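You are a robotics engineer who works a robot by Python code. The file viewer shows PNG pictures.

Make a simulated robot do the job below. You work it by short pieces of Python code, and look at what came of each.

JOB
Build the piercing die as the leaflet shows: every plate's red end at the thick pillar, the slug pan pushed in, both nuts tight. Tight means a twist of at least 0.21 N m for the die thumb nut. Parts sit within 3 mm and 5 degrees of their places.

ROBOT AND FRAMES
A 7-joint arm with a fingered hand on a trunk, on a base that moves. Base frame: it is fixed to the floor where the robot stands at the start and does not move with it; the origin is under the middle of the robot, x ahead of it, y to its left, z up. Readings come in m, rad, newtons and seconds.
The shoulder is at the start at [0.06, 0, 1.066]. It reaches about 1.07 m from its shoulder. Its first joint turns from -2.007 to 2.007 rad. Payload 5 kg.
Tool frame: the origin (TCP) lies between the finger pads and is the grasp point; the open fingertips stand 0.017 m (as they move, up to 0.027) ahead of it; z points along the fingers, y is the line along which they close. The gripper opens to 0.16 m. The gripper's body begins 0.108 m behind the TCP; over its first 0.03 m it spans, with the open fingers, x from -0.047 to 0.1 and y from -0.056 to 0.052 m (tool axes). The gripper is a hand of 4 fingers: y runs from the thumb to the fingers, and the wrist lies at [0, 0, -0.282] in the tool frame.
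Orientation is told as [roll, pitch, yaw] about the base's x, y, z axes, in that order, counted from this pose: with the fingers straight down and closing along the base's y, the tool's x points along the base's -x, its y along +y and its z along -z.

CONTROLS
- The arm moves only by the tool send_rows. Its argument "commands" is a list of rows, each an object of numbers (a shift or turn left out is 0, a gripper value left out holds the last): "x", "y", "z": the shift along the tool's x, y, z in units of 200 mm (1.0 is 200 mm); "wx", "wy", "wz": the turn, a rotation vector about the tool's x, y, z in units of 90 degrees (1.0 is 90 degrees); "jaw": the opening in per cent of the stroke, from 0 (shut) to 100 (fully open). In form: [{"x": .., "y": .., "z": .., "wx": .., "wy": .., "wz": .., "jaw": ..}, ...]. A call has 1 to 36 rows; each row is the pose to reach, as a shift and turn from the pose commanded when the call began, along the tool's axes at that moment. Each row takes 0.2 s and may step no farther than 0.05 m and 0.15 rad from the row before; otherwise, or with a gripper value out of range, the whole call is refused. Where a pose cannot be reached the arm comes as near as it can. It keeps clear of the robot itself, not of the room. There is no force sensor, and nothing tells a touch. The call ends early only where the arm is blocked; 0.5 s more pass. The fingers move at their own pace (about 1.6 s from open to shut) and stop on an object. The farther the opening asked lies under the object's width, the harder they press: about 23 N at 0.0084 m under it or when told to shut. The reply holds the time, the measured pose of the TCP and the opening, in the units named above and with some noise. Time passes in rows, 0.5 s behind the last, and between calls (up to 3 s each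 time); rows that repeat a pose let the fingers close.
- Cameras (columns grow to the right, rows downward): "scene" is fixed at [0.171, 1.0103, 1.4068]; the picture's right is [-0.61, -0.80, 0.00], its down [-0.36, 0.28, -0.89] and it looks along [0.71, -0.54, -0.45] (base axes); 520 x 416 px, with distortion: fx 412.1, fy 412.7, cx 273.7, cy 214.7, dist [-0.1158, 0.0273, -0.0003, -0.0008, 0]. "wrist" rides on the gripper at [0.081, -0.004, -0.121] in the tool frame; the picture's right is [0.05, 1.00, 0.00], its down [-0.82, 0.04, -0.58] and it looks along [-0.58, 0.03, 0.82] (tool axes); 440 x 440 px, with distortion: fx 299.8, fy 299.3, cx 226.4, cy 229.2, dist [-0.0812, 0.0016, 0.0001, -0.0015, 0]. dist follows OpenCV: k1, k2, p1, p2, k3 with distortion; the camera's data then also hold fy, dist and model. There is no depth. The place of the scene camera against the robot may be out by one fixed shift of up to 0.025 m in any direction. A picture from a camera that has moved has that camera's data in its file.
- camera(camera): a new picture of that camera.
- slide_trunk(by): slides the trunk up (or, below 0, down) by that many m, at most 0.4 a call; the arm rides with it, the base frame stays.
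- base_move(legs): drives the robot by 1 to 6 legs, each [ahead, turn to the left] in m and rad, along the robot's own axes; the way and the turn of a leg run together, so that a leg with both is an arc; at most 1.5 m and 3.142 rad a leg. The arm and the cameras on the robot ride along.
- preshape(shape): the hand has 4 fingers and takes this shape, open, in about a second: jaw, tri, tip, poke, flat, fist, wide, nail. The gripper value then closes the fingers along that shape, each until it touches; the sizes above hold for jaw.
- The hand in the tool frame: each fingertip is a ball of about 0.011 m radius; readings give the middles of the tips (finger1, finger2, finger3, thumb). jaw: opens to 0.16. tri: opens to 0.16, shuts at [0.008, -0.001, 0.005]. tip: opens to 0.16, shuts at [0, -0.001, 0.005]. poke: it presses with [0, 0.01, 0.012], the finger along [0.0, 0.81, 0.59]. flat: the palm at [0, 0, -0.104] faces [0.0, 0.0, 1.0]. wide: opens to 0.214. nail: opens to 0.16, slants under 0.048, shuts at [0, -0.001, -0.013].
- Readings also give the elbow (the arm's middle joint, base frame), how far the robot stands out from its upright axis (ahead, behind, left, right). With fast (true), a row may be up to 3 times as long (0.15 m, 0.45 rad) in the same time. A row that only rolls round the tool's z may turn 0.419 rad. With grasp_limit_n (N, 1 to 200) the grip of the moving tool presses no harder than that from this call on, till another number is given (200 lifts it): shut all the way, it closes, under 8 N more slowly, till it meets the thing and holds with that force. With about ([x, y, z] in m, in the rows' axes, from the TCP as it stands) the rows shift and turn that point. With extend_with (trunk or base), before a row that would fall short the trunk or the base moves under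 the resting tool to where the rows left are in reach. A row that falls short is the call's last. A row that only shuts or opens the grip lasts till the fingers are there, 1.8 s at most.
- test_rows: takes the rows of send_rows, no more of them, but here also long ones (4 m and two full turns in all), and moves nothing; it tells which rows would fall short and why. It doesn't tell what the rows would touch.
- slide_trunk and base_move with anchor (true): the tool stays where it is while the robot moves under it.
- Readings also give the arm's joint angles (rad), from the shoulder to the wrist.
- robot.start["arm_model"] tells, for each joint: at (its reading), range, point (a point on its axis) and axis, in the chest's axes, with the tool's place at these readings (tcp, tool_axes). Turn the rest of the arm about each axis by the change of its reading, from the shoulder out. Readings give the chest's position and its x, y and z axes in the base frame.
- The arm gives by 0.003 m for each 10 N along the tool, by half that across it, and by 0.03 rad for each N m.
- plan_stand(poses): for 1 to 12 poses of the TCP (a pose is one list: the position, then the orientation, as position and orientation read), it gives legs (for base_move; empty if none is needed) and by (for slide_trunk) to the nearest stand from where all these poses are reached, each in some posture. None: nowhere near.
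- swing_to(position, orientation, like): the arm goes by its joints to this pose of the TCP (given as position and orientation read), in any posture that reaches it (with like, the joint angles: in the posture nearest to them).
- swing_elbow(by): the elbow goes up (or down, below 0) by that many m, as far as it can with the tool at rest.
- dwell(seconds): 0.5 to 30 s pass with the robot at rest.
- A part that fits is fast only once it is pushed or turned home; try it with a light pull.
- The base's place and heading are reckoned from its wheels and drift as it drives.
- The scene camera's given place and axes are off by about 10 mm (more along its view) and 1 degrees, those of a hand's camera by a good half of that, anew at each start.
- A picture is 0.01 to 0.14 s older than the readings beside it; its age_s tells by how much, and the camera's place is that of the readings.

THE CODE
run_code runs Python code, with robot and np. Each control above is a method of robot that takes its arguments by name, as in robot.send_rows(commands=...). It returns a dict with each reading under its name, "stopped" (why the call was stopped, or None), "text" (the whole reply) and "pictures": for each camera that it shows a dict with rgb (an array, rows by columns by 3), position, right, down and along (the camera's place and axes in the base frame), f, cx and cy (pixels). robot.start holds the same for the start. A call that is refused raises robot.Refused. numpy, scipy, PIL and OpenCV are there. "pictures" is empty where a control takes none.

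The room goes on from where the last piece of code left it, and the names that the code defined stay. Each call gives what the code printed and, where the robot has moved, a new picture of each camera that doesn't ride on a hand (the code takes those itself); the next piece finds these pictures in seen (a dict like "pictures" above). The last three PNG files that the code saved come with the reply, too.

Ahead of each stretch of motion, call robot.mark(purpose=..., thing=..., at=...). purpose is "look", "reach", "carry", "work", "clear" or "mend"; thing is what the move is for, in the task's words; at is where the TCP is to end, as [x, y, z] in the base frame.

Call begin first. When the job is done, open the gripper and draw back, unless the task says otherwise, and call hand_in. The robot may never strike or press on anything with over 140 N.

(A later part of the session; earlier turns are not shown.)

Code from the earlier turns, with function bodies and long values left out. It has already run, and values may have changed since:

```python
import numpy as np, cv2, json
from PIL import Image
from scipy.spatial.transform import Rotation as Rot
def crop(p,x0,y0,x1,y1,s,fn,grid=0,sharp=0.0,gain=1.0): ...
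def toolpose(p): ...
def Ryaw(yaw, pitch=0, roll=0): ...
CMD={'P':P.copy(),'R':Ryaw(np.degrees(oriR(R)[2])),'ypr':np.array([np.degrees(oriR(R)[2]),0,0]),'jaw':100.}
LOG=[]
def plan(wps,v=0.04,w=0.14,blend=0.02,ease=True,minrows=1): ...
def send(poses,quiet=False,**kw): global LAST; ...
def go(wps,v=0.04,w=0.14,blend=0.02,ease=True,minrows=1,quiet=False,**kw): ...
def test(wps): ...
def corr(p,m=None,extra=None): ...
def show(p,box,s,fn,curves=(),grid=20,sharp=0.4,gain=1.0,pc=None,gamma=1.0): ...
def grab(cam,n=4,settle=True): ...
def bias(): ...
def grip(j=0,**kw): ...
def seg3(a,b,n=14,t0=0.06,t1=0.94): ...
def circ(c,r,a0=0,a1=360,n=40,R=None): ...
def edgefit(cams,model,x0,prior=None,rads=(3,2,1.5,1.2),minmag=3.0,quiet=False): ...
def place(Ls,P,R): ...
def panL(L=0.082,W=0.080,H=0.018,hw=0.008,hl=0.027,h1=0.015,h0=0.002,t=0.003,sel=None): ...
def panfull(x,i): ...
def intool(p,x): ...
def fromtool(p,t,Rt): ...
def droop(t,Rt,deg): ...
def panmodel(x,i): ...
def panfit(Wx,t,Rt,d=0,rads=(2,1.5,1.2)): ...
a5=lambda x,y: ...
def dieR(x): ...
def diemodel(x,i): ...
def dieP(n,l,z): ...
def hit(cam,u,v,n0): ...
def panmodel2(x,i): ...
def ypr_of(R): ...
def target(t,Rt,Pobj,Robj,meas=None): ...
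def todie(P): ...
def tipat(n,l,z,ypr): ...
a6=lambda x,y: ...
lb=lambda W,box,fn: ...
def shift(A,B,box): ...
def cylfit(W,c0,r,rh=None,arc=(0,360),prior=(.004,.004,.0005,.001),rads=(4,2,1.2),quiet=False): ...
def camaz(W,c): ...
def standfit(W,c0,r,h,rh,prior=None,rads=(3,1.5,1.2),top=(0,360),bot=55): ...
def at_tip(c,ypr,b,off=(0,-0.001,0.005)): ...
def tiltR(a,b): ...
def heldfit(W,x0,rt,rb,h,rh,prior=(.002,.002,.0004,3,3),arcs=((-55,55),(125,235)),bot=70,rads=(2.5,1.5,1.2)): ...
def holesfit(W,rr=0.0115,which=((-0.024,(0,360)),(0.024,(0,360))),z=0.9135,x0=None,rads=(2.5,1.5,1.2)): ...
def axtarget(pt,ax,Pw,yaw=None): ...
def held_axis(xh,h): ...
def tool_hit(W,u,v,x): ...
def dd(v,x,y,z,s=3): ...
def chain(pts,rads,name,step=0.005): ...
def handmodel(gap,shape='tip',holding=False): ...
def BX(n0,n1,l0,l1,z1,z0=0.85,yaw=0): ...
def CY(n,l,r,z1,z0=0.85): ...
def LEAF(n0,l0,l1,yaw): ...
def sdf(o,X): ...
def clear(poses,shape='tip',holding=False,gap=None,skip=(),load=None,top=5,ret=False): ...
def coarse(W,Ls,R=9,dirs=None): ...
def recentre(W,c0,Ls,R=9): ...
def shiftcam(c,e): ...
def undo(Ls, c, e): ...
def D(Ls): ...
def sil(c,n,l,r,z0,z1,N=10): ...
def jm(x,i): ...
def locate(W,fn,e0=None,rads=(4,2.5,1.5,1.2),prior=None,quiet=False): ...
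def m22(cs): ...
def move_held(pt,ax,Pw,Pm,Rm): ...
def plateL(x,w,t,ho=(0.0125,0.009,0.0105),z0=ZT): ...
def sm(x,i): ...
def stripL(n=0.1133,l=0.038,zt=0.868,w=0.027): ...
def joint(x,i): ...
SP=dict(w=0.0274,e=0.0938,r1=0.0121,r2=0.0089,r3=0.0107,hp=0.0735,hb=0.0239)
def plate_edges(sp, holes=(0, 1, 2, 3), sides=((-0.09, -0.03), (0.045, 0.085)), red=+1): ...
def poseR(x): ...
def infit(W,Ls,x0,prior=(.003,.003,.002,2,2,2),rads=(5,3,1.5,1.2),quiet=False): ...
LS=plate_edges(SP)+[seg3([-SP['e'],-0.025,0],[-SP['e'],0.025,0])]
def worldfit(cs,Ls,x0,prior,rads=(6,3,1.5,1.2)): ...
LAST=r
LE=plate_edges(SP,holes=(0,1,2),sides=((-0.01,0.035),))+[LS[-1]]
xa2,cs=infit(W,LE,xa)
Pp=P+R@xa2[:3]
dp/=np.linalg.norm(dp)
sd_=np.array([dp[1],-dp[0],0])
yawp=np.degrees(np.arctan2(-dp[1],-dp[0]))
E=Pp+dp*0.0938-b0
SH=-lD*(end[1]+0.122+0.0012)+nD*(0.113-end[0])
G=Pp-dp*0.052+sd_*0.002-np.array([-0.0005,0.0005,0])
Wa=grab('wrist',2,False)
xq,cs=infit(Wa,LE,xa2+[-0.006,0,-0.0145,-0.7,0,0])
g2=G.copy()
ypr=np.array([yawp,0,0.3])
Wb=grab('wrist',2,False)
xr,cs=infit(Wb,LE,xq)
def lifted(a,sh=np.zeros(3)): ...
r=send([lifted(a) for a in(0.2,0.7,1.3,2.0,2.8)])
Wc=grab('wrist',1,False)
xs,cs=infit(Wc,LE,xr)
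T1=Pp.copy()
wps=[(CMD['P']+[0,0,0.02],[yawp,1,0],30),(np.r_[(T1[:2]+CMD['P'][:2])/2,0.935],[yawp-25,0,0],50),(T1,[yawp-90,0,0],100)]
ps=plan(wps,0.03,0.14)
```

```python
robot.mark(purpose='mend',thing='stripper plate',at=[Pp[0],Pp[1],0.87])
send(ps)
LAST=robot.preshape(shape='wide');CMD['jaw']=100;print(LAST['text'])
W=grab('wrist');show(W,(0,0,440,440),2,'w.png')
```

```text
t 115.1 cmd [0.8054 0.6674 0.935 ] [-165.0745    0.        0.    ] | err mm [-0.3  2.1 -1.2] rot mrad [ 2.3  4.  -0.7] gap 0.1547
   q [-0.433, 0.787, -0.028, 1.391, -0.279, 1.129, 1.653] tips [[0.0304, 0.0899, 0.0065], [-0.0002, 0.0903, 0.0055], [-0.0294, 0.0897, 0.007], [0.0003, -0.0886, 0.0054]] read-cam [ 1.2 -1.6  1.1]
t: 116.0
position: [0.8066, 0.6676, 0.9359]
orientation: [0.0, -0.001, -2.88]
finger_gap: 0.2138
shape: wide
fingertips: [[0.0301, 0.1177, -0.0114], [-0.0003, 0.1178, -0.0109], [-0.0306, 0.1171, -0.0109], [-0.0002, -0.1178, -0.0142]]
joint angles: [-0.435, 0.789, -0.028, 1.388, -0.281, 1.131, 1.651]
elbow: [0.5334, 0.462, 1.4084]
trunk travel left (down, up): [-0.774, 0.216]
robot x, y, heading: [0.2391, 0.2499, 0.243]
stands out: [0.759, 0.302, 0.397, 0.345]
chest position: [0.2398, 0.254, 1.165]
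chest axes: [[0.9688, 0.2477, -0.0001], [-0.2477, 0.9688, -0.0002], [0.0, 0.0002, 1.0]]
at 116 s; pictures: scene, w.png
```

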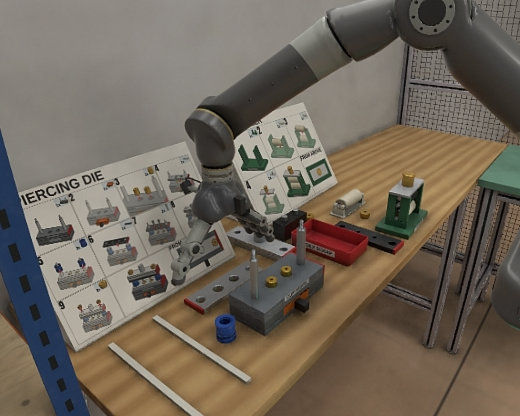

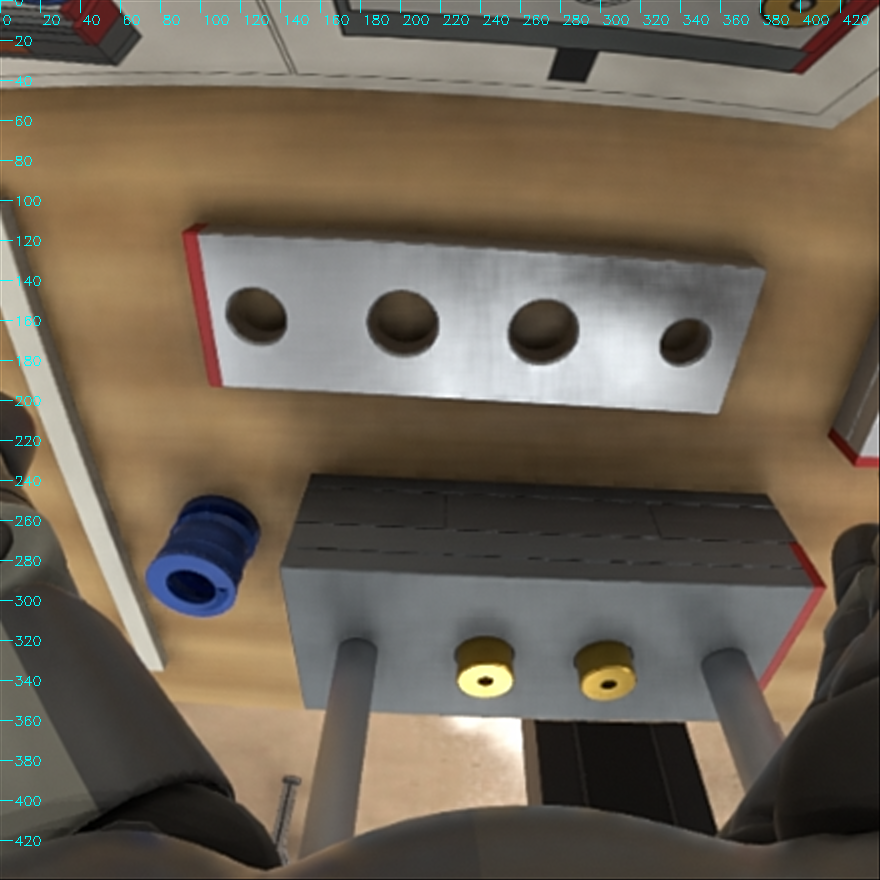

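```python
print(SP)
w=SP['w'];hl=0.0938
LF=plate_edges(SP,sides=((-0.085,0.085),))+[seg3([-hl,-0.022,0],[-hl,0.022,0],10),seg3([hl,-0.022,0],[hl,0.022,0],10)]
P,R=toolpose(W)
Rw=Rot.from_euler('z',yawp+180,degrees=True).as_matrix()
x0=np.r_[R.T@(Pp+[0,0,-0.001]-P),0,0,0]
R0=R.T@Rw
def mfull(x,i): return place(place(LF,x[:3],R0@poseR(x)),P,R)
x=edgefit([corr(W)],mfull,x0,prior=(.003,.003,.002,2,2,2),rads=(5,3,1.5,1.2))
Pq=P+R@x[:3];print(todie(Pq),(R@R0@poseR(x))[:,0])
show(W,(80,95,250,215),6,'a.png',mfull(x,0));show(W,(240,105,400,220),6,'b.png',mfull(x,0));show(W,(80,95,400,220),4,'c.png',gamma=0.7)
```

```text
{'w': 0.0274, 'e': 0.0938, 'r1': 0.0121, 'r2': 0.0089, 'r3': 0.0107, 'hp': 0.0735, 'hb': 0.0239}
fit [ 0.0004  0.0027  0.0632 -0.4647 -0.0606 -0.3165] sd [0.0001 0.     0.0001 0.2271 0.1065 0.054 ]
  med res px [(10, 0.06), (10, -0.02), (40, -0.18), (40, -0.01), (40, -0.01), (40, 0.29), (10, -0.04), (10, -0.48)]
[0.1192 0.038  0.8694] [-0.2522  0.9677  0.0011]
at 116 s; pictures: a.png, b.png, c.png
```

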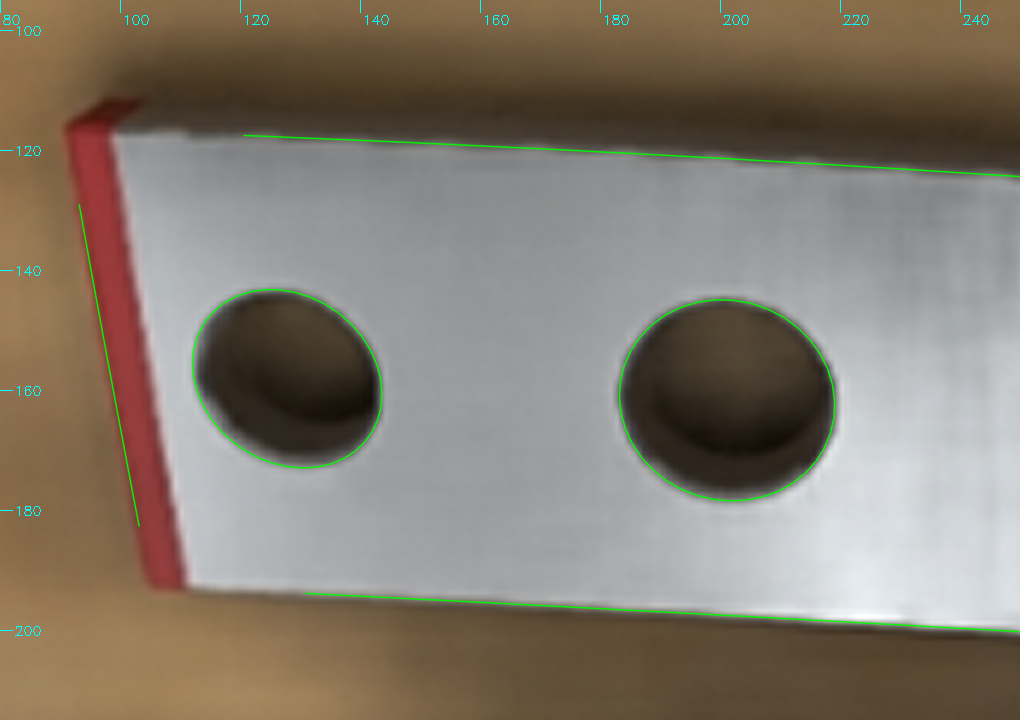

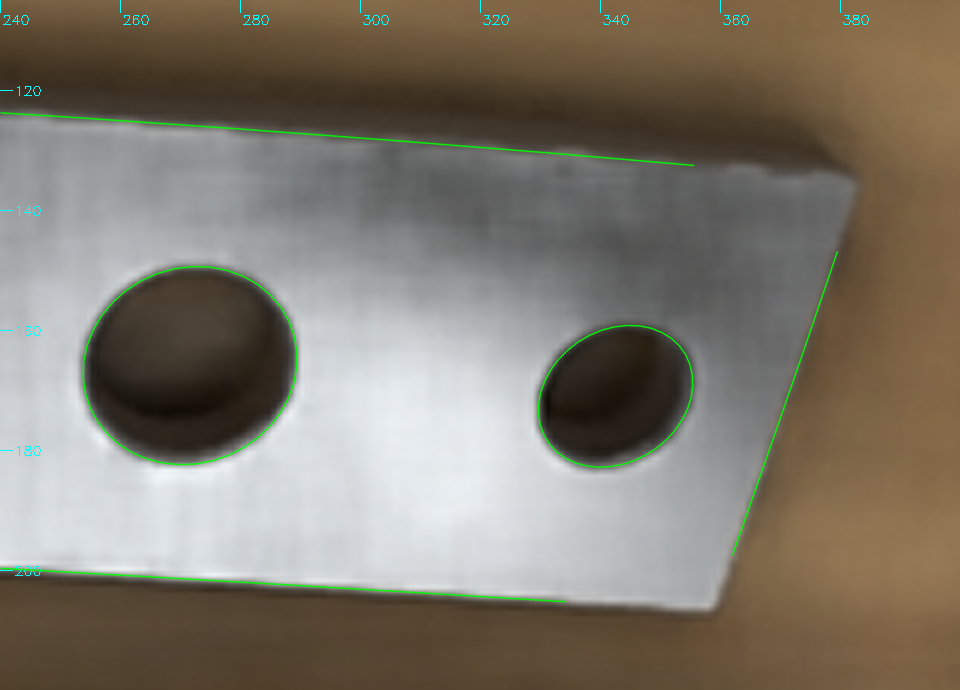

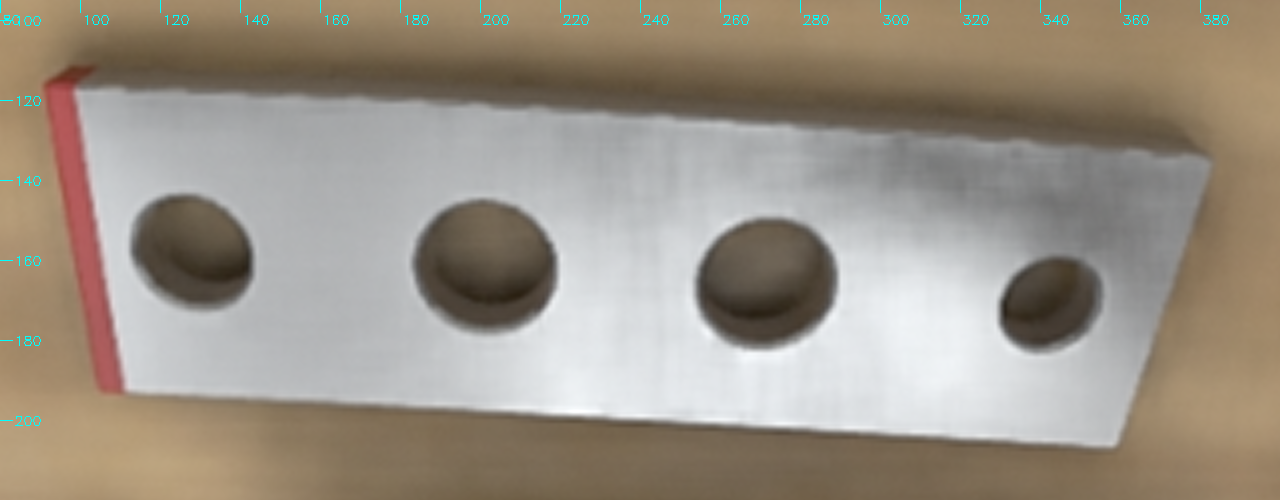

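```python
Rq=R@R0@poseR(x)
mb=lambda y,i: place([circ([s*SP['hb'],0,-y[0]],y[1])[k] for s,k in((1,slice(None)),(-1,slice(None)))],Pq,Rq)
for t in (0.008,0.010,0.012):
    pass
cs=[(c,col) for t,col in((0.008,(255,0,0)),(0.010,(0,255,0)),(0.012,(0,128,255))) for c in mb([t,0.0112],0)]
show(W,(175,135,295,190),9,'a.png',cs,gamma=0.6)
dp=Rq[:,0].copy();dp[2]=0;dp/=np.linalg.norm(dp);yawp=np.degrees(np.arctan2(-dp[1],-dp[0]));print(yawp)
T2=Pq-np.array([-0.0003,0.001,0])-dp*0.0005;T2[2]=0.885
go([(T2,[yawp-90,0,0],92)],v=0.015)
W=grab('wrist');P,R=toolpose(W)
R0=R.T@Rq;x0=np.r_[R.T@(Pq-P),0,0,0]
x=edgefit([corr(W)],mfull,x0,prior=(.003,.003,.002,2,2,2),rads=(5,3,1.5,1.2))
show(W,(0,0,440,440),2,'w.png',mfull(x,0))
```

```text
-75.39094193892446
t 118.1 cmd [0.806  0.6672 0.885 ] [-165.3909    0.        0.    ] | err mm [-0.3  0.7 -2. ] rot mrad [-2.   1.6 -1.2] gap 0.1971
   q [-0.419, 0.862, -0.009, 1.398, -0.265, 1.033, 1.696] tips [[0.0303, 0.1081, -0.005], [-0.0004, 0.1083, -0.0059], [-0.03, 0.109, -0.006], [0.0, -0.1114, -0.0078]] read-cam [ 1.8 -1.4  1.3]
fit [-0.0001  0.0008  0.0127  0.4075  0.1515 -0.0371] sd [0.     0.     0.0001 0.1794 0.0631 0.048 ]
  med res px [(10, 0.17), (10, -0.32), (38, -0.36), (40, -0.16), (40, -0.15), (38, 0.16), (10, -0.13), (10, -0.31)]
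at 118 s; pictures: scene, a.png, w.png
```

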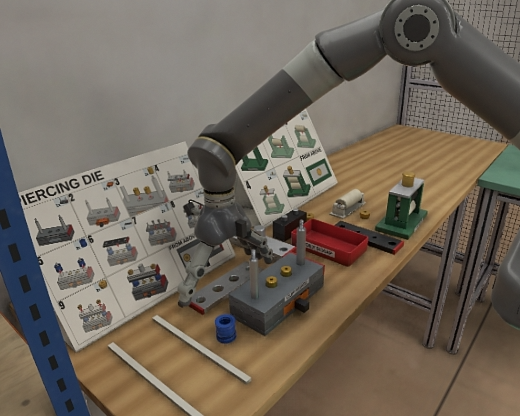

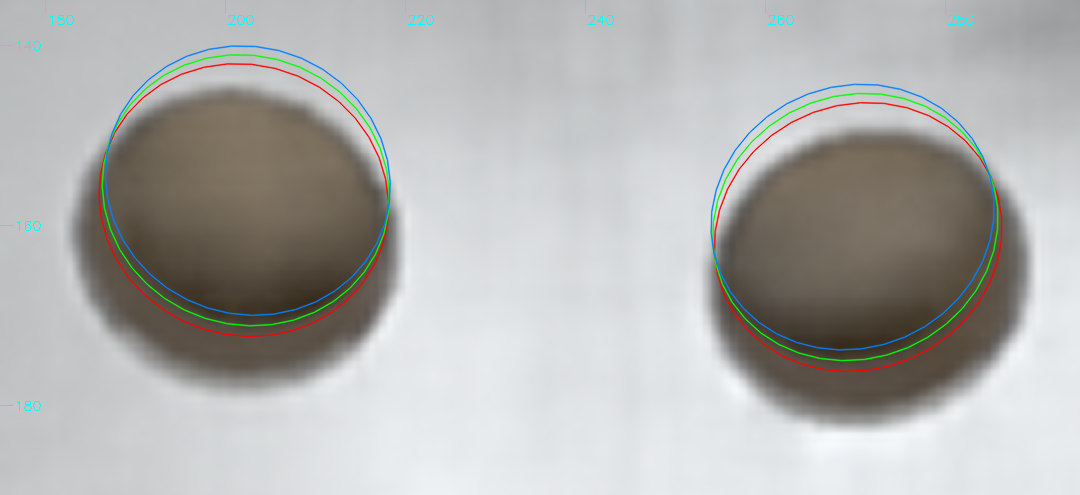

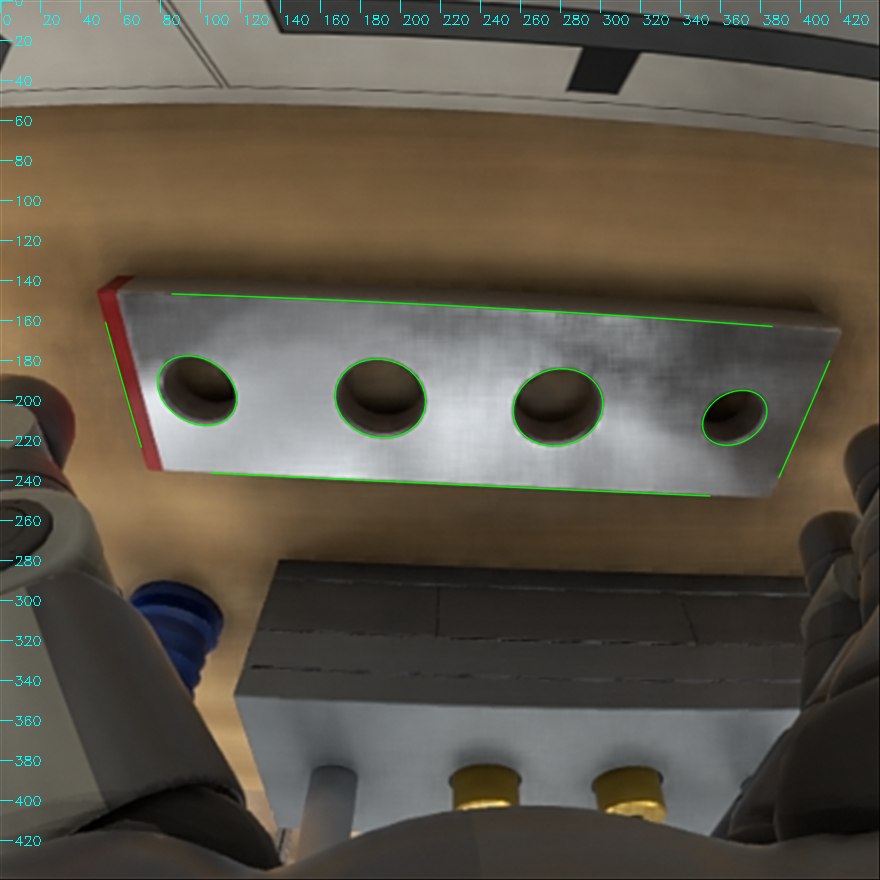

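```python
Pq=P+R@x[:3];Rq=R@R0@poseR(x)
y0=yawp-90
G=CMD['P']+CMD['R']@np.array([-0.0001,0.0008,0]);G[2]=0.8695
ypr=np.array([y0,0,0.])
go([(G,ypr,92)],v=0.008)
g2=G-[0,0,0.002]
send([(G,ypr,0),(G,ypr,0),(G,ypr,0),(g2,ypr,0),(g2,ypr,0)])
def fitnow(Pq,Rq,n=1,fn=None,prior=(.003,.003,.003,2,2,2)):
    global P,R,R0
    W=grab('wrist',n,False);P,R=toolpose(W)
    R0=R.T@Rq;x0=np.r_[R.T@(Pq-P),0,0,0]
    x=edgefit([corr(W)],mfull,x0,prior=prior,rads=(5,3,1.5,1.2))
    if fn: show(W,(0,60,440,360),2,fn,mfull(x,0))
    return W,x,P+R@x[:3],R@R0@poseR(x)
Wb,xb,Pq,Rq=fitnow(Pq,Rq,2,'w.png');print(todie(Pq))
```

```text
t 119.0 cmd [0.8061 0.6664 0.8695] [-165.3909    0.        0.    ] | err mm [-0.4 -0.9 -1.8] rot mrad [-0.   4.7 -3.1] gap 0.1971
   q [-0.417, 0.887, -0.009, 1.398, -0.257, 1.004, 1.703] tips [[0.0303, 0.1081, -0.005], [-0.0004, 0.1083, -0.0059], [-0.03, 0.109, -0.006], [0.0, -0.1114, -0.0078]] read-cam [1.2 0.8 0.9]
t 120.5 cmd [0.8061 0.6664 0.8675] [-165.3909    0.        0.    ] | err mm [ 0.6 -0.9  2.8] rot mrad [ 4.1  4.9 -0.7] gap 0.1829
   q [-0.414, 0.885, -0.007, 1.398, -0.253, 1.004, 1.698] tips [[0.03, 0.1025, -0.0005], [-0.0007, 0.1015, -0.0008], [-0.0304, 0.102, 0.0004], [0.0003, -0.105, -0.0036]] read-cam [-0.5  1.1 -0.2]
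fit [-0.0004 -0.001  -0.001  -0.0423 -0.0368  0.062 ] sd [0.     0.     0.0001 0.1563 0.0568 0.0441]
  med res px [(10, 0.26), (10, -0.28), (36, -0.35), (40, -0.19), (40, -0.16), (40, 0.08), (8, -0.13), (7, -0.22)]
[0.1191 0.0357 0.8713]
at 121 s; pictures: scene, w.png
```

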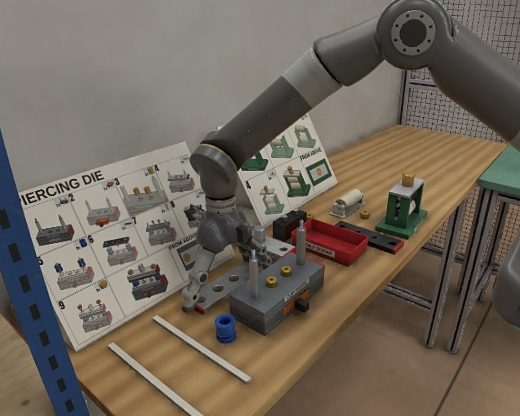

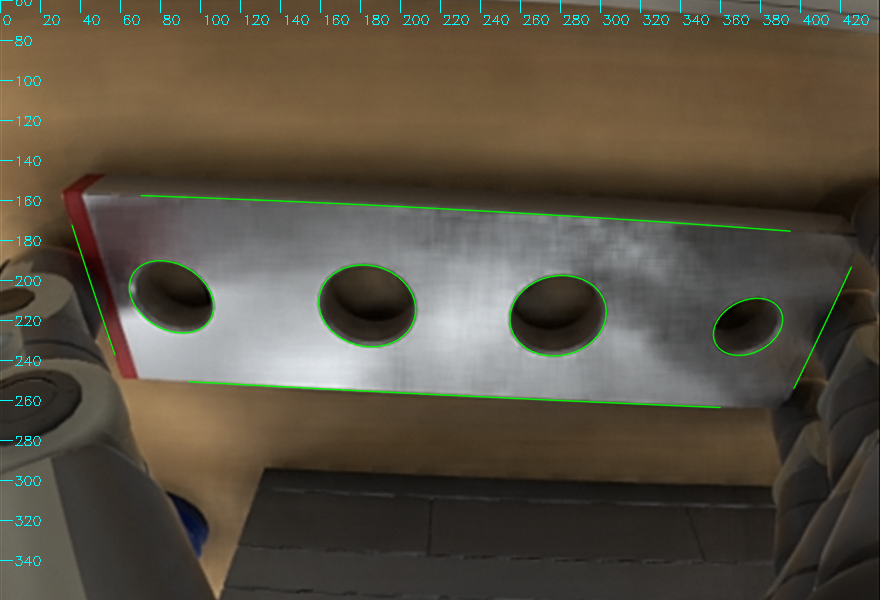

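```python
tb=np.array([0,-0.105,-0.0036]);TB=CMD['P']+CMD['R']@tb
def tilt(a,dy=0,sh=np.zeros(3),dz=0):
    ypr=np.array([y0+dy,0,a]);return TB+sh+[0,0,dz]-Ryaw(*ypr)@tb,ypr,0
robot.mark(purpose='mend',thing='stripper plate',at=tilt(8.5)[0].tolist())
r=send([tilt(a) for a in(0.7,1.4,2.1,2.8,3.6,4.4)])
Wc=grab('wrist',1,False);P,R=toolpose(Wc)
R0=Rot.from_matrix(R0).as_matrix()
xc=edgefit([corr(Wc)],mfull,xb,prior=(.003,.003,.003,2,2,2),rads=(5,3,1.5,1.2))
show(Wc,(0,60,440,360),2,'w.png',mfull(xc,0))
```

```text
t 122.2 cmd [0.8061 0.6665 0.8756] [-165.3909    0.        4.4   ] | err mm [-2.8  4.2  5.1] rot mrad [ 8.2 -3.6 -1.7] gap 0.1607
   q [-0.482, 0.887, -0.058, 1.365, -0.314, 1.072, 1.74] tips [[0.0303, 0.0863, 0.0085], [0.0003, 0.0841, 0.0077], [-0.0295, 0.0857, 0.008], [-0.0004, -0.0903, 0.0047]] read-cam [ 2.3 -0.6  1.3]
fit [-0.0017 -0.002  -0.0006  2.8021  0.0647 -0.5777] sd [0.0001 0.0001 0.0001 0.3656 0.1114 0.0992]
  med res px [(4, 0.11), (3, -0.83), (24, -0.02), (15, 0.16), (20, -0.1), (18, -0.18), (7, -0.16), (3, 0.23)]
at 122 s; pictures: scene, w.png
```

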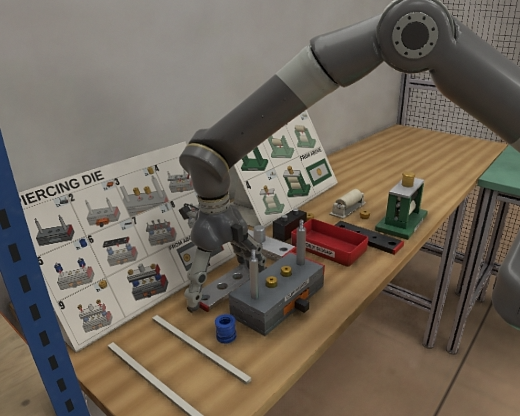

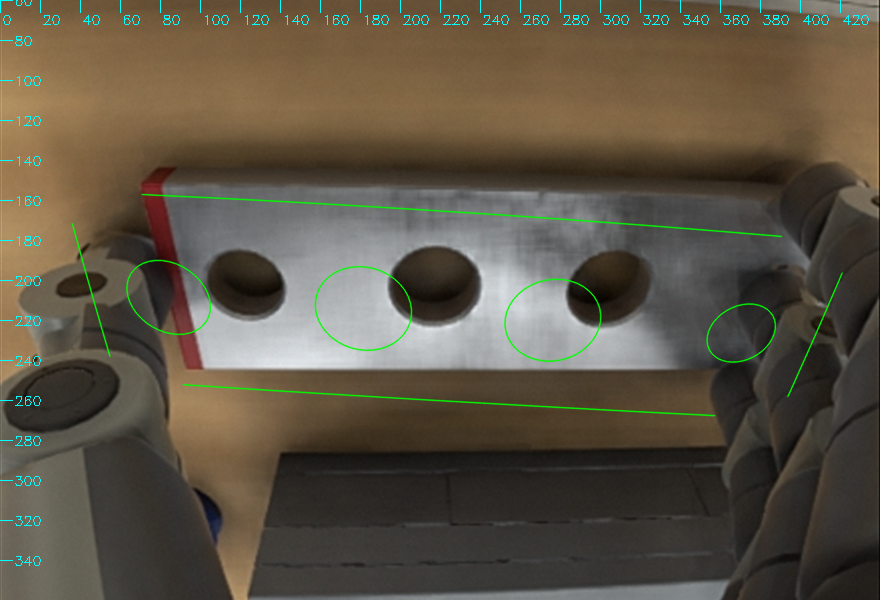

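```python
print(LAST['text'])
names=[k for k,v in globals().items() if isinstance(v,dict) and 'rgb' in v and v['rgb'].shape[0]==440]
for k in names:
    v=globals()[k];P_,R_=toolpose(v);print(k,np.round(todie(P_),4),np.round(ypr_of(R_),1))
```

```text
t: 122.2
position: [0.8056, 0.67, 0.8819]
orientation: [0.072, 0.007, -2.886]
finger_gap: 0.1607
shape: wide
fingertips: [[0.0303, 0.0863, 0.0085], [0.0003, 0.0841, 0.0077], [-0.0295, 0.0857, 0.008], [-0.0004, -0.0903, 0.0047]]
joint angles: [-0.482, 0.887, -0.058, 1.365, -0.314, 1.072, 1.74]
elbow: [0.5402, 0.4826, 1.3797]
joints allow a turn about the tool's z of: [2.443, -5.061]
trunk travel left (down, up): [-0.774, 0.216]
robot x, y, heading: [0.2391, 0.2499, 0.245]
stands out: [0.758, 0.302, 0.369, 0.345]
chest position: [0.2383, 0.2527, 1.1647]
chest axes: [[0.9687, 0.2484, 0.001], [-0.2484, 0.9687, -0.0007], [-0.0012, 0.0004, 1.0]]
W0 [-0.2736 -0.5683  1.0806] [ 0. -0.  0.]
W1 [ 0.0478 -0.2433  1.1821] [14.2 -0.   0. ]
W2 [ 0.048  -0.2431  1.182 ] [14.3 -0.  -0. ]
W3 [ 0.0566 -0.3363  1.1499] [-75.8  -0.   -0.3]
W4 [ 0.0937 -0.4905  1.1089] [-174.9    0.3   -0.1]
W5 [ 0.0926 -0.6661  1.017 ] [-237.8    0.1    0. ]
W6 [ 0.0992 -0.6797  0.903 ] [-235.1    0.2    0.2]
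Wa [ 0.1212 -0.0147  0.8778] [-74.9  -0.    0.4]
Wb [0.1195 0.0347 0.8703] [-165.4    0.2   -0.3]
Wc [0.1175 0.0405 0.8806] [-165.5   -0.3    4. ]
W7 [-0.1798  0.0014  1.0269] [-344.9    3.8    0.2]
Wx [0.1235 0.0389 0.8814] [-75.1  -0.4   0. ]
W8 [-0.1622  0.0013  0.8946] [-344.4   11.     0.2]
W9 [-0.1493  0.0026  0.8862] [-345.    10.7    1. ]
W10 [-0.094   0.0017  0.887 ] [-345.    10.5    1.1]
Wt [-0.0807  0.0003  0.8819] [-336.    12.     3.1]
W11 [-0.0828 -0.0007  0.8828] [-336.1   12.     3.2]
W12 [-0.0811  0.0002  0.8819] [-336.    12.     3.1]
W13 [-0.0938 -0.1835  0.9124] [-335.     0.2    0.1]
W14 [-0.0945 -0.1777  0.8797] [-334.9    0.1   -0. ]
W15 [-0.094  -0.1791  0.8815] [-334.8    0.2   -0. ]
W16 [ 0.0016 -0.0254  0.9644] [-74.9  -0.2   0.2]
W17 [-0.0006 -0.0252  0.9393] [-74.8   0.1   1.3]
W18 [-0.0002 -0.025   0.9358] [-74.8   0.2   2.1]
W19 [ 0.0005 -0.0225  0.9339] [-74.9   0.4   2.5]
W20 [ 0.0005 -0.0251  0.9353] [-74.9   0.3   2.6]
W [0.1191 0.0373 0.883 ] [-165.5    0.1    0.1]
W21 [ 0.1759 -0.4416  0.9146] [-163.1    0.2   -0.1]
Wg [ 0.1819 -0.4374  0.8812] [-163.1    0.2   -0. ]
Wg2 [ 0.1787 -0.4381  0.8829] [-163.     0.2   -0.1]
W22 [-0.0031  0.0215  0.9601] [-75.1  -0.4   1.3]
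c16 [-0.002  -0.0262  0.9705] [-75.   -0.2  -0.4]
c22 [-0.0069  0.0208  0.9661] [-75.2  -0.4   0.7]
W23 [0.0027 0.0245 0.9405] [-75.    0.1   1.7]
W24 [-0.0003  0.0226  0.9341] [-75.1   0.1   1.7]
W25 [-0.0002  0.0224  0.9359] [-75.    0.2   1.7]
cs16 [-0.0027 -0.0266  0.9693] [-74.9  -0.2  -0.4]
cs22 [-0.0064  0.0206  0.9654] [-74.9  -0.3   0.8]
W26 [0.0292 0.0282 1.0532] [-75.1   0.2  -0.1]
W27 [0.1254 0.0398 0.9054] [-75.1   0.3  -0.1]
W28 [0.1235 0.0389 0.8814] [-75.1  -0.4   0. ]
W29 [0.1222 0.0373 0.8786] [-75.1  -0.5  -0.2]
W30 [0.1223 0.0398 0.9075] [-75.   -0.5   0.1]
W31 [0.1246 0.0381 0.8774] [-75.   -0.    0.9]
W32 [0.124  0.0369 0.8788] [-75.1   0.    0.6]
W33 [0.1246 0.0358 0.8869] [-75.2   0.2   0.9]
W34 [0.1227 0.0391 0.8784] [-74.9   0.1   1.1]
W35 [0.1228 0.0396 0.8769] [-75.   -0.1   0.9]
W36 [0.1223 0.0385 0.8867] [-75.    0.1   1. ]
Wn1 [0.1144 0.0377 0.9848] [-75.    0.3   0.1]
Wp [0.1143 0.0378 0.9848] [-75.    0.3   0.1]
W37 [ 0.1205 -0.021   0.8936] [-75.    0.    1.2]
pc [ 0.1167 -0.0217  0.8996] [-75.1   0.    0.6]
at 122 s; pictures: none, as the robot has not moved
```

```python
ims=[crop(globals()[k],170,130,290,270,3,None,20,0.4,1.0) for k in('Wg','Wg2','W22','W23','W24','W25')]
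Image.fromarray(np.vstack([np.hstack(ims[:3]),np.hstack(ims[3:])])).save('a.png')
ims=[crop(globals()[k],110,100,340,300,2,None,20,0.4,1.0) for k in('W28','W29','W30','W34','W35','W36')]
Image.fromarray(np.vstack([np.hstack(ims[:3]),np.hstack(ims[3:])])).save('b.png')
for L in LOG[:-28]:
    P_,ypr,Pm,Rm,r=L
    print(r['t'],np.round(todie(P_),4),np.round(ypr,1),'err',np.round((Pm-P_)*1000,1),'gap',r['finger_gap'],r['fingertips'][1],r['fingertips'][3])
```

```text
11.8 [ 0.0586 -0.3379  1.15  ] [-76.   0.   0.] err [-3.4 -0.5 -0.3] gap 0.1599 [0.0006, 0.09, 0.0062] [-0.0001, -0.0926, 0.0046]
15.0 [ 0.0945 -0.4926  1.11  ] [-175.    0.    0.] err [-2.7  3.1 -1.3] gap 0.1599 [0.0006, 0.09, 0.0062] [-0.0001, -0.0926, 0.0046]
17.4 [ 0.0937 -0.6684  1.02  ] [-238.    0.    0.] err [-1.1  3.8 -3.2] gap 0.1599 [0.0006, 0.09, 0.0062] [-0.0001, -0.0926, 0.0046]
19.2 [ 0.0996 -0.6816  0.903 ] [-235.3    0.     0. ] err [-0.9  1.8 -0.1] gap 0.0609 [0.0, 0.0317, 0.0059] [0.0003, -0.0522, 0.0043]
21.0 [ 0.0999 -0.6836  0.878 ] [-235.4    0.     0. ] err [ 0.   1.8 -1.4] gap 0.0307 [-0.0005, 0.0245, 0.0062] [-0.0009, -0.0271, 0.0043]
21.7 [ 0.0999 -0.6836  0.878 ] [-235.4    0.     0. ] err [ 0.7  0.2 -0.8] gap 0.0192 [-0.0009, 0.0185, 0.0061] [0.0008, -0.0232, 0.0035]
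23.4 [ 0.0999 -0.6836  0.913 ] [-235.4    0.     0. ] err [ 1.1  0.1 -0.6] gap 0.0155 [0.0004, 0.0147, 0.0059] [-0.0005, -0.0205, 0.0032]
30.7 [-0.178   0.0026  1.03  ] [15.3  4.   0. ] err [-1.4 -1.7 -3.1] gap 0.0155 [-0.0006, 0.0152, 0.0048] [0.0002, -0.0191, 0.0027]
33.0 [-0.1632  0.0039  0.8951] [15.5 11.   0. ] err [ 1.6 -2.3 -0.4] gap 0.0155 [-0.0006, 0.0152, 0.0048] [0.0002, -0.0191, 0.0027]
34.1 [-0.1491  0.0037  0.8871] [15.  10.4  1.1] err [ 0.  -1.1 -0.9] gap 0.0155 [-0.0006, 0.0152, 0.0048] [0.0002, -0.0191, 0.0027]
36.2 [-0.0961  0.0034  0.8871] [15.  10.4  1.1] err [ 2.5 -1.  -0.1] gap 0.0155 [-0.0006, 0.0152, 0.0048] [0.0002, -0.0191, 0.0027]
37.3 [-0.0961  0.0034  0.8871] [15.  10.4  1.1] err [ 2.5 -1.  -0.3] gap 0.0196 [-0.0003, 0.0179, 0.0058] [-0.0001, -0.0225, 0.0039]
39.3 [-0.0955  0.0024  0.8848] [15.1 28.   0. ] err [ 0.4 -0.4  1.3] gap 0.0209 [-0.0006, 0.0194, 0.0043] [-0.0003, -0.0224, 0.0039]
41.5 [-0.1267  0.0023  0.8829] [24.1 12.   3. ] err [ 1.2 -1.1 -0.7] gap 0.0076 [-0.0004, 0.0078, 0.0036] [0.0, -0.014, 0.0027]
43.8 [-0.0832  0.0018  0.8834] [24.1 12.   3. ] err [ 1.  -2.3 -0.5] gap 0.0041 [-0.0003, 0.0131, 0.0065] [0.0003, -0.0157, 0.0036]
44.5 [-0.0807  0.0018  0.8834] [24.1 12.   3. ] err [ 0.  -1.7 -1.5] gap 0.0063 [-0.0006, 0.0132, 0.0058] [0.0003, -0.0157, 0.0036]
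45.0 [-0.0791  0.0018  0.8834] [24.1 12.   3. ] err [-1.2 -1.8 -1.5] gap 0.0044 [0.0005, 0.0135, 0.0066] [0.0003, -0.0157, 0.0036]
47.3 [-0.0944 -0.1806  0.912 ] [25.1  0.   0. ] err [ 1.4 -2.6  0.4] gap 0.0331 [0.0, 0.0292, 0.0068] [0.0, -0.0309, 0.0039]
48.6 [-0.094  -0.1768  0.8808] [25.1  0.   0. ] err [-0.2 -1.  -1.1] gap 0.0331 [0.0, 0.0292, 0.0068] [0.0, -0.0309, 0.0039]
50.7 [-0.094  -0.1768  0.8828] [25.1  0.   0. ] err [ 0.6 -2.2 -1.3] gap 0.0167 [0.0001, 0.0183, 0.0067] [0.0003, -0.0212, 0.0025]
54.7 [ 0.    -0.024  0.965] [-74.9   0.    0. ] err [ 1.9 -1.  -0.6] gap 0.0167 [0.0001, 0.0183, 0.0067] [0.0003, -0.0212, 0.0025]
55.8 [-0.0015 -0.0237  0.9394] [-74.9   0.1   1.6] err [ 1.3 -1.1 -0.1] gap 0.0167 [0.0001, 0.0183, 0.0067] [0.0003, -0.0212, 0.0025]
56.8 [-0.0003 -0.0235  0.9306] [-74.9   0.1   2. ] err [ 0.6 -1.4  5.2] gap 0.0172 [0.0001, 0.0183, 0.0067] [0.0003, -0.0212, 0.0025]
57.7 [-0.0003 -0.0219  0.9316] [-74.9   0.1   2.5] err [ 1.  -0.4  2.4] gap 0.0172 [0.0001, 0.0183, 0.0067] [-0.0002, -0.0203, 0.0037]
59.0 [-0.0003 -0.0227  0.9356] [-74.9   0.1   2.5] err [ 1.5 -2.1 -0.3] gap 0.0336 [0.0005, 0.0253, 0.0062] [0.0, -0.0308, 0.0042]
63.5 [ 0.1782 -0.4385  0.914 ] [-162.9    0.     0. ] err [-1.4 -3.6  0.6] gap 0.0333 [-0.0005, 0.0276, 0.0056] [-0.0002, -0.0286, 0.0039]
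65.4 [ 0.1799 -0.4364  0.8824] [-162.9    0.     0. ] err [ 2.1 -0.5 -1.2] gap 0.0333 [-0.0005, 0.0276, 0.0056] [-0.0002, -0.0286, 0.0039]
67.5 [ 0.1785 -0.4369  0.8846] [-162.9    0.     0. ] err [ 0.6 -1.  -1.6] gap 0.0185 [-0.0001, 0.018, 0.0057] [-0.0006, -0.02, 0.0033]
71.9 [-0.     0.024  0.962] [-74.9   0.    1.5] err [-2.4 -3.2 -1.9] gap 0.0181 [-0.0001, 0.018, 0.0057] [-0.0006, -0.02, 0.0033]
at 122 s; pictures: a.png, b.png
```

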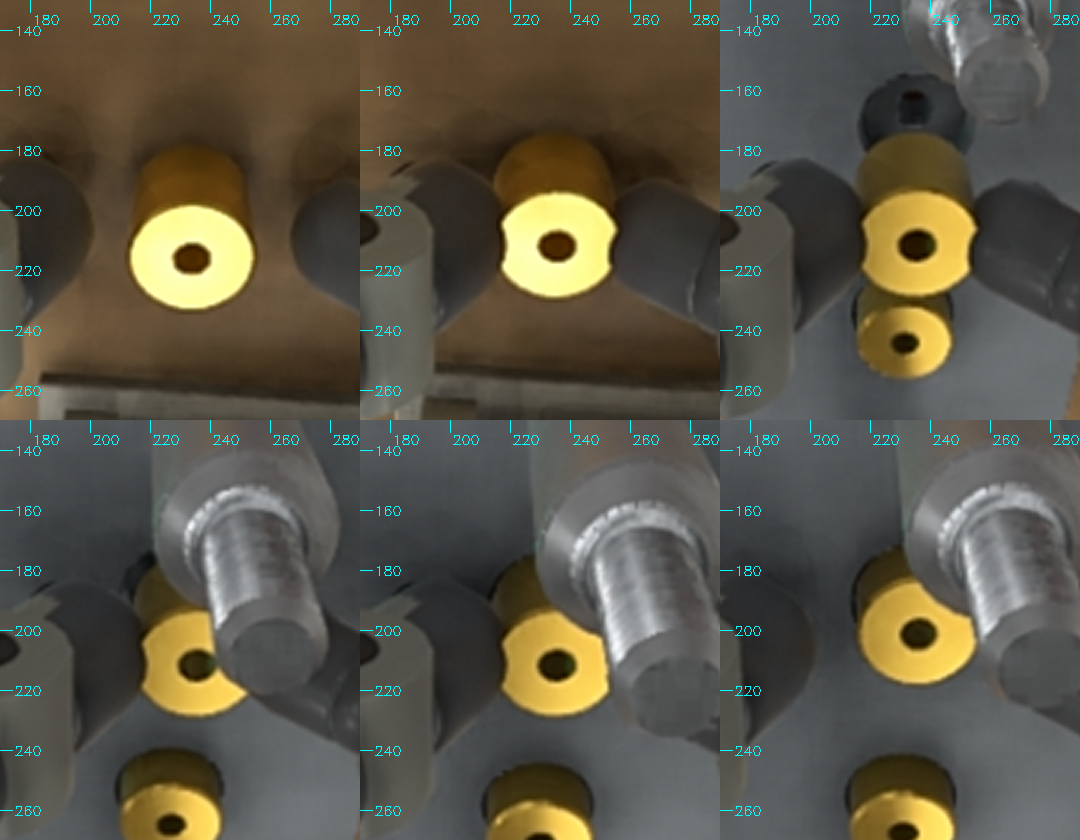

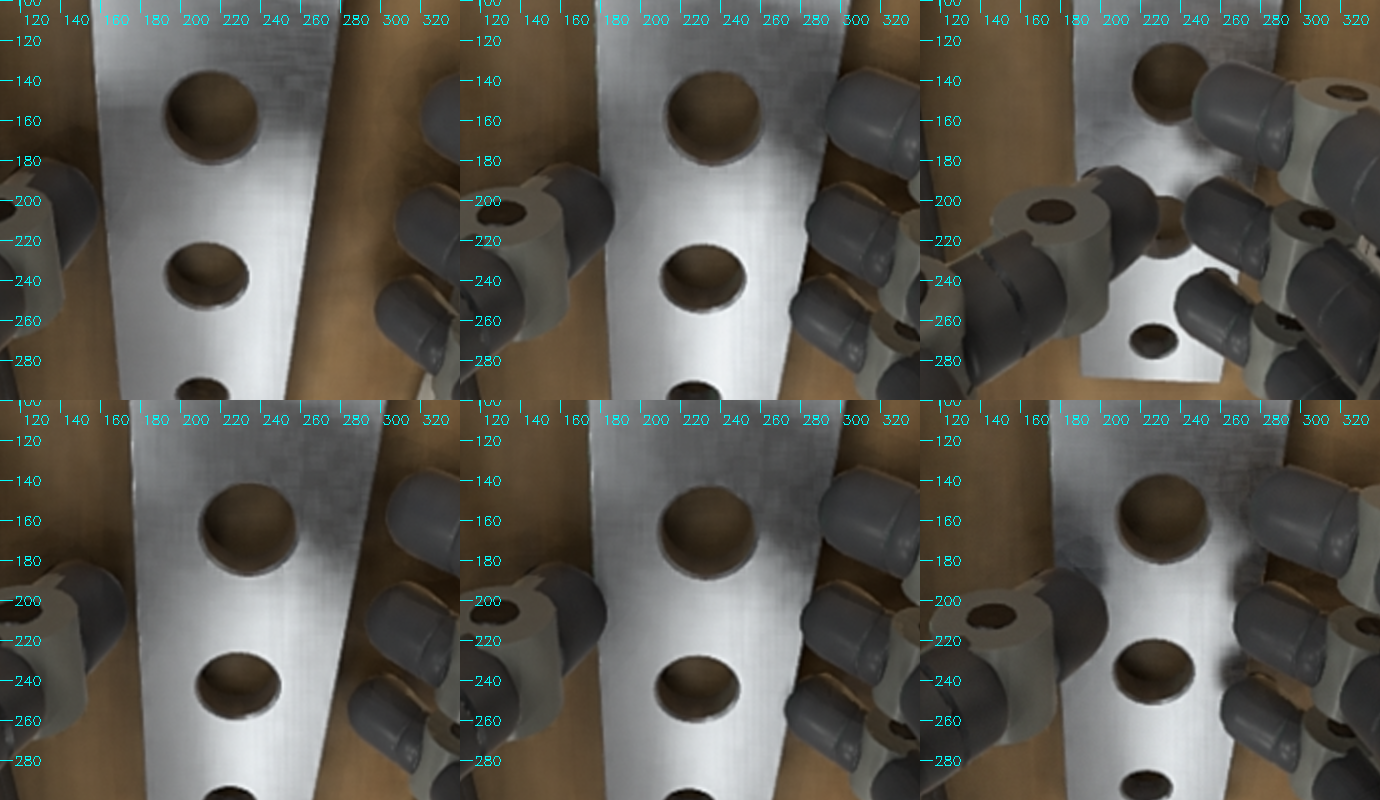

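```python
Wc=grab('wrist',3,False);P,R=toolpose(Wc)
R0=R.T@Rq;x0=np.r_[R.T@(Pq+dp*(-0.012)-P),0,0,0]
LFk=LF;LF=[LFk[i] for i in(0,1,3,4,5,7)]
x=edgefit([corr(Wc)],mfull,x0,prior=(.003,.006,.003,2,2,2),rads=(8,5,3,1.5,1.2))
show(Wc,(0,60,440,360),2,'w.png',mfull(x,0));Pq2=P+R@x[:3];Rq2=R@R0@poseR(x);print(todie(Pq2),Rq2[:,0],Rq2[:,2]);LF=LFk
print([ (k,globals()[k]) for k in ('xa','xa2','xq','xr')])
for k,z in(('W28',0.011),('W29',0.008),('W32',0.008),('W34',0.008),('W35',0.0065)):
    Wk=globals()[k];Pk,Rk=toolpose(Wk)
    y={'W28':-0.0095,'W29':-0.001,'W32':-0.002,'W34':-0.001,'W35':-0.001}[k]
    xx,cs=infit(Wk,LS,np.array([0.001,y,z,0.5,0,0]),rads=(8,5,3,1.5,1.2),quiet=True);print(k,xx)
```

```text
fit [ 0.0001  0.0154  0.0113 -0.2798 -0.0508  0.0634] sd [0.0001 0.     0.0001 0.1763 0.1341 0.0855]
  med res px [(10, 0.12), (9, -0.14), (38, -0.15), (40, -0.25), (36, 0.1), (7, -0.37)]
[0.1175 0.0243 0.8705] [-0.2537  0.9673 -0.0001] [-0.0064 -0.0016  1.    ]
[('xa', array([ 0.0578, -0.0024,  0.022 ,  1.1685,  0.3203,  0.0768])), ('xa2', array([ 0.0578, -0.0024,  0.022 ,  1.1566,  0.3354,  0.0797])), ('xq', array([ 0.0514, -0.002 ,  0.0064,  0.3019,  0.4829,  0.1342])), ('xr', array([ 0.0518, -0.0016,  0.0062,  0.3486,  0.3219,  0.0466]))]
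W28 [ 0.0005 -0.0101  0.01   -0.0861 -0.3792  0.0322]
W29 [ 0.002   0.0003  0.0078 -0.1536 -0.4514 -0.1361]
W32 [ 0.0012 -0.0014  0.0073  0.5417 -0.0064  0.0357]
W34 [-0.0006 -0.0009  0.0073  0.9988  0.0569  0.0583]
W35 [-0.0015 -0.0011  0.007   0.8896  0.0125  0.0062]
at 122 s; pictures: w.png
```

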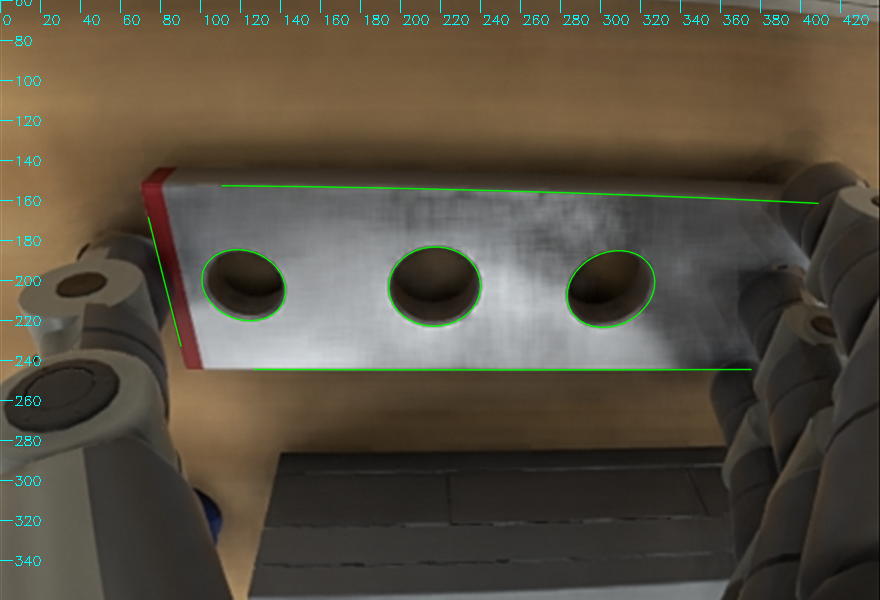

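```python
Pq,Rq=Pq2.copy(),Rq2.copy()
dp=Rq[:,0].copy();dp[2]=0;dp/=np.linalg.norm(dp);yawp=np.degrees(np.arctan2(-dp[1],-dp[0]));y0=yawp-90
G=Pq-np.array([-0.0004,-0.0003,0])+dp*0.0;G[2]=0.874
robot.mark(purpose='mend',thing='stripper plate',at=G.tolist())
CMD['jaw']=92
up=CMD['P']+[0,0,0.016]
send([(CMD['P']+[0,0,0.008],np.array([y0,0,3.]),92),(up,np.array([y0,0,1.5]),92),((up+np.r_[G[:2],up[2]])/2,np.array([y0,0,.5]),92),(np.r_[G[:2],0.888],np.array([y0,0,0.]),92),(np.r_[G[:2],0.881],np.array([y0,0,0.]),92),(G,np.array([y0,0,0.]),92)])
Wa,xb,Pq,Rq=fitnow(Pq,Rq,2,'w.png');print(todie(Pq))
```

```text
t 123.9 cmd [0.808  0.6553 0.874 ] [-165.3037    0.        0.    ] | err mm [ 0.3  2.4 -1. ] rot mrad [-4.2  2.  -1. ] gap 0.1978
   q [-0.414, 0.869, -0.019, 1.417, -0.251, 1.002, 1.686] tips [[0.0297, 0.1089, -0.0059], [-0.0007, 0.1088, -0.0057], [-0.029, 0.1087, -0.0058], [0.0004, -0.1105, -0.0077]] read-cam [ 0.8 -2.7  0.9]
fit [-0.0019  0.0028  0.0032 -2.5775  0.8155  0.8161] sd [0.0001 0.0001 0.0001 0.1846 0.1153 0.0998]
  med res px [(4, 0.06), (10, 0.04), (15, -0.08), (19, 0.02), (14, -0.01), (17, 0.04), (1, 0.3), (1, -1.03)]
[0.1171 0.0239 0.8697]
at 124 s; pictures: scene, w.png
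```

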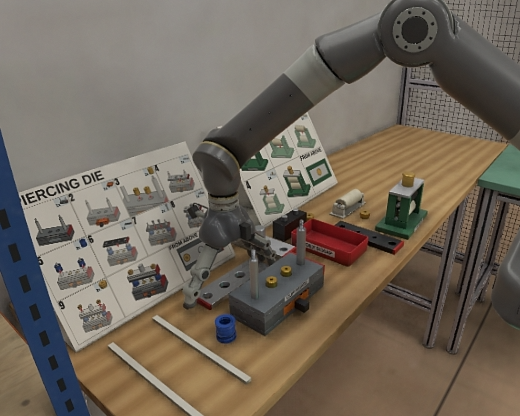

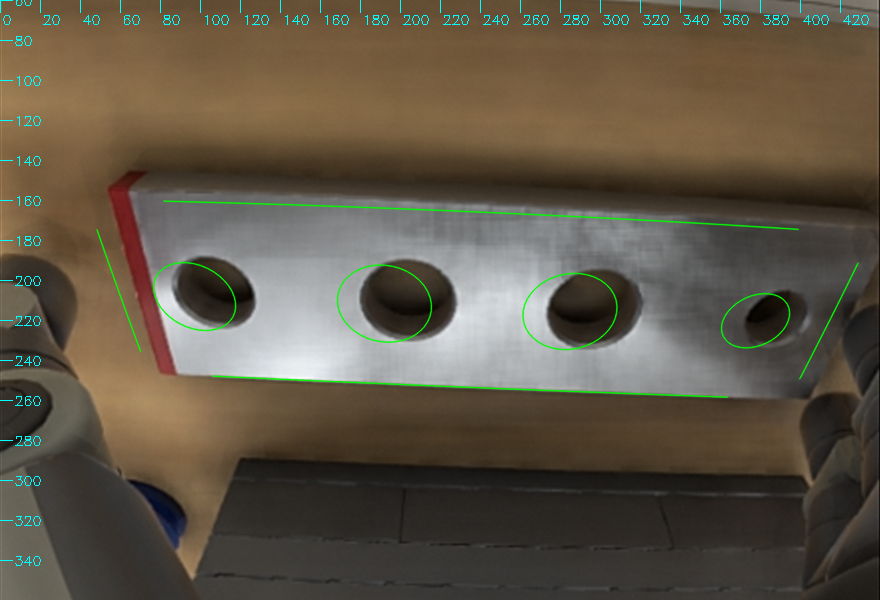

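```python
Pq=Pq2+dp*(-0.0055);Rq=Rq2
Wa,xb,Pq,Rq=fitnow(Pq,Rq,3,'w.png');print(todie(Pq),Rq[:,0],Rq[:,2])
```

```text
fit [-0.0002  0.009   0.0025  0.3197 -0.0738 -0.0448] sd [0.     0.     0.0001 0.1573 0.0583 0.0466]
  med res px [(9, 0.28), (10, -0.35), (34, -0.25), (40, -0.14), (40, -0.2), (40, 0.16), (9, -0.18), (10, -0.19)]
[0.1187 0.0178 0.8705] [-0.2529  0.9675  0.0012] [-0.0007 -0.0015  1.    ]
at 124 s; pictures: w.png
```

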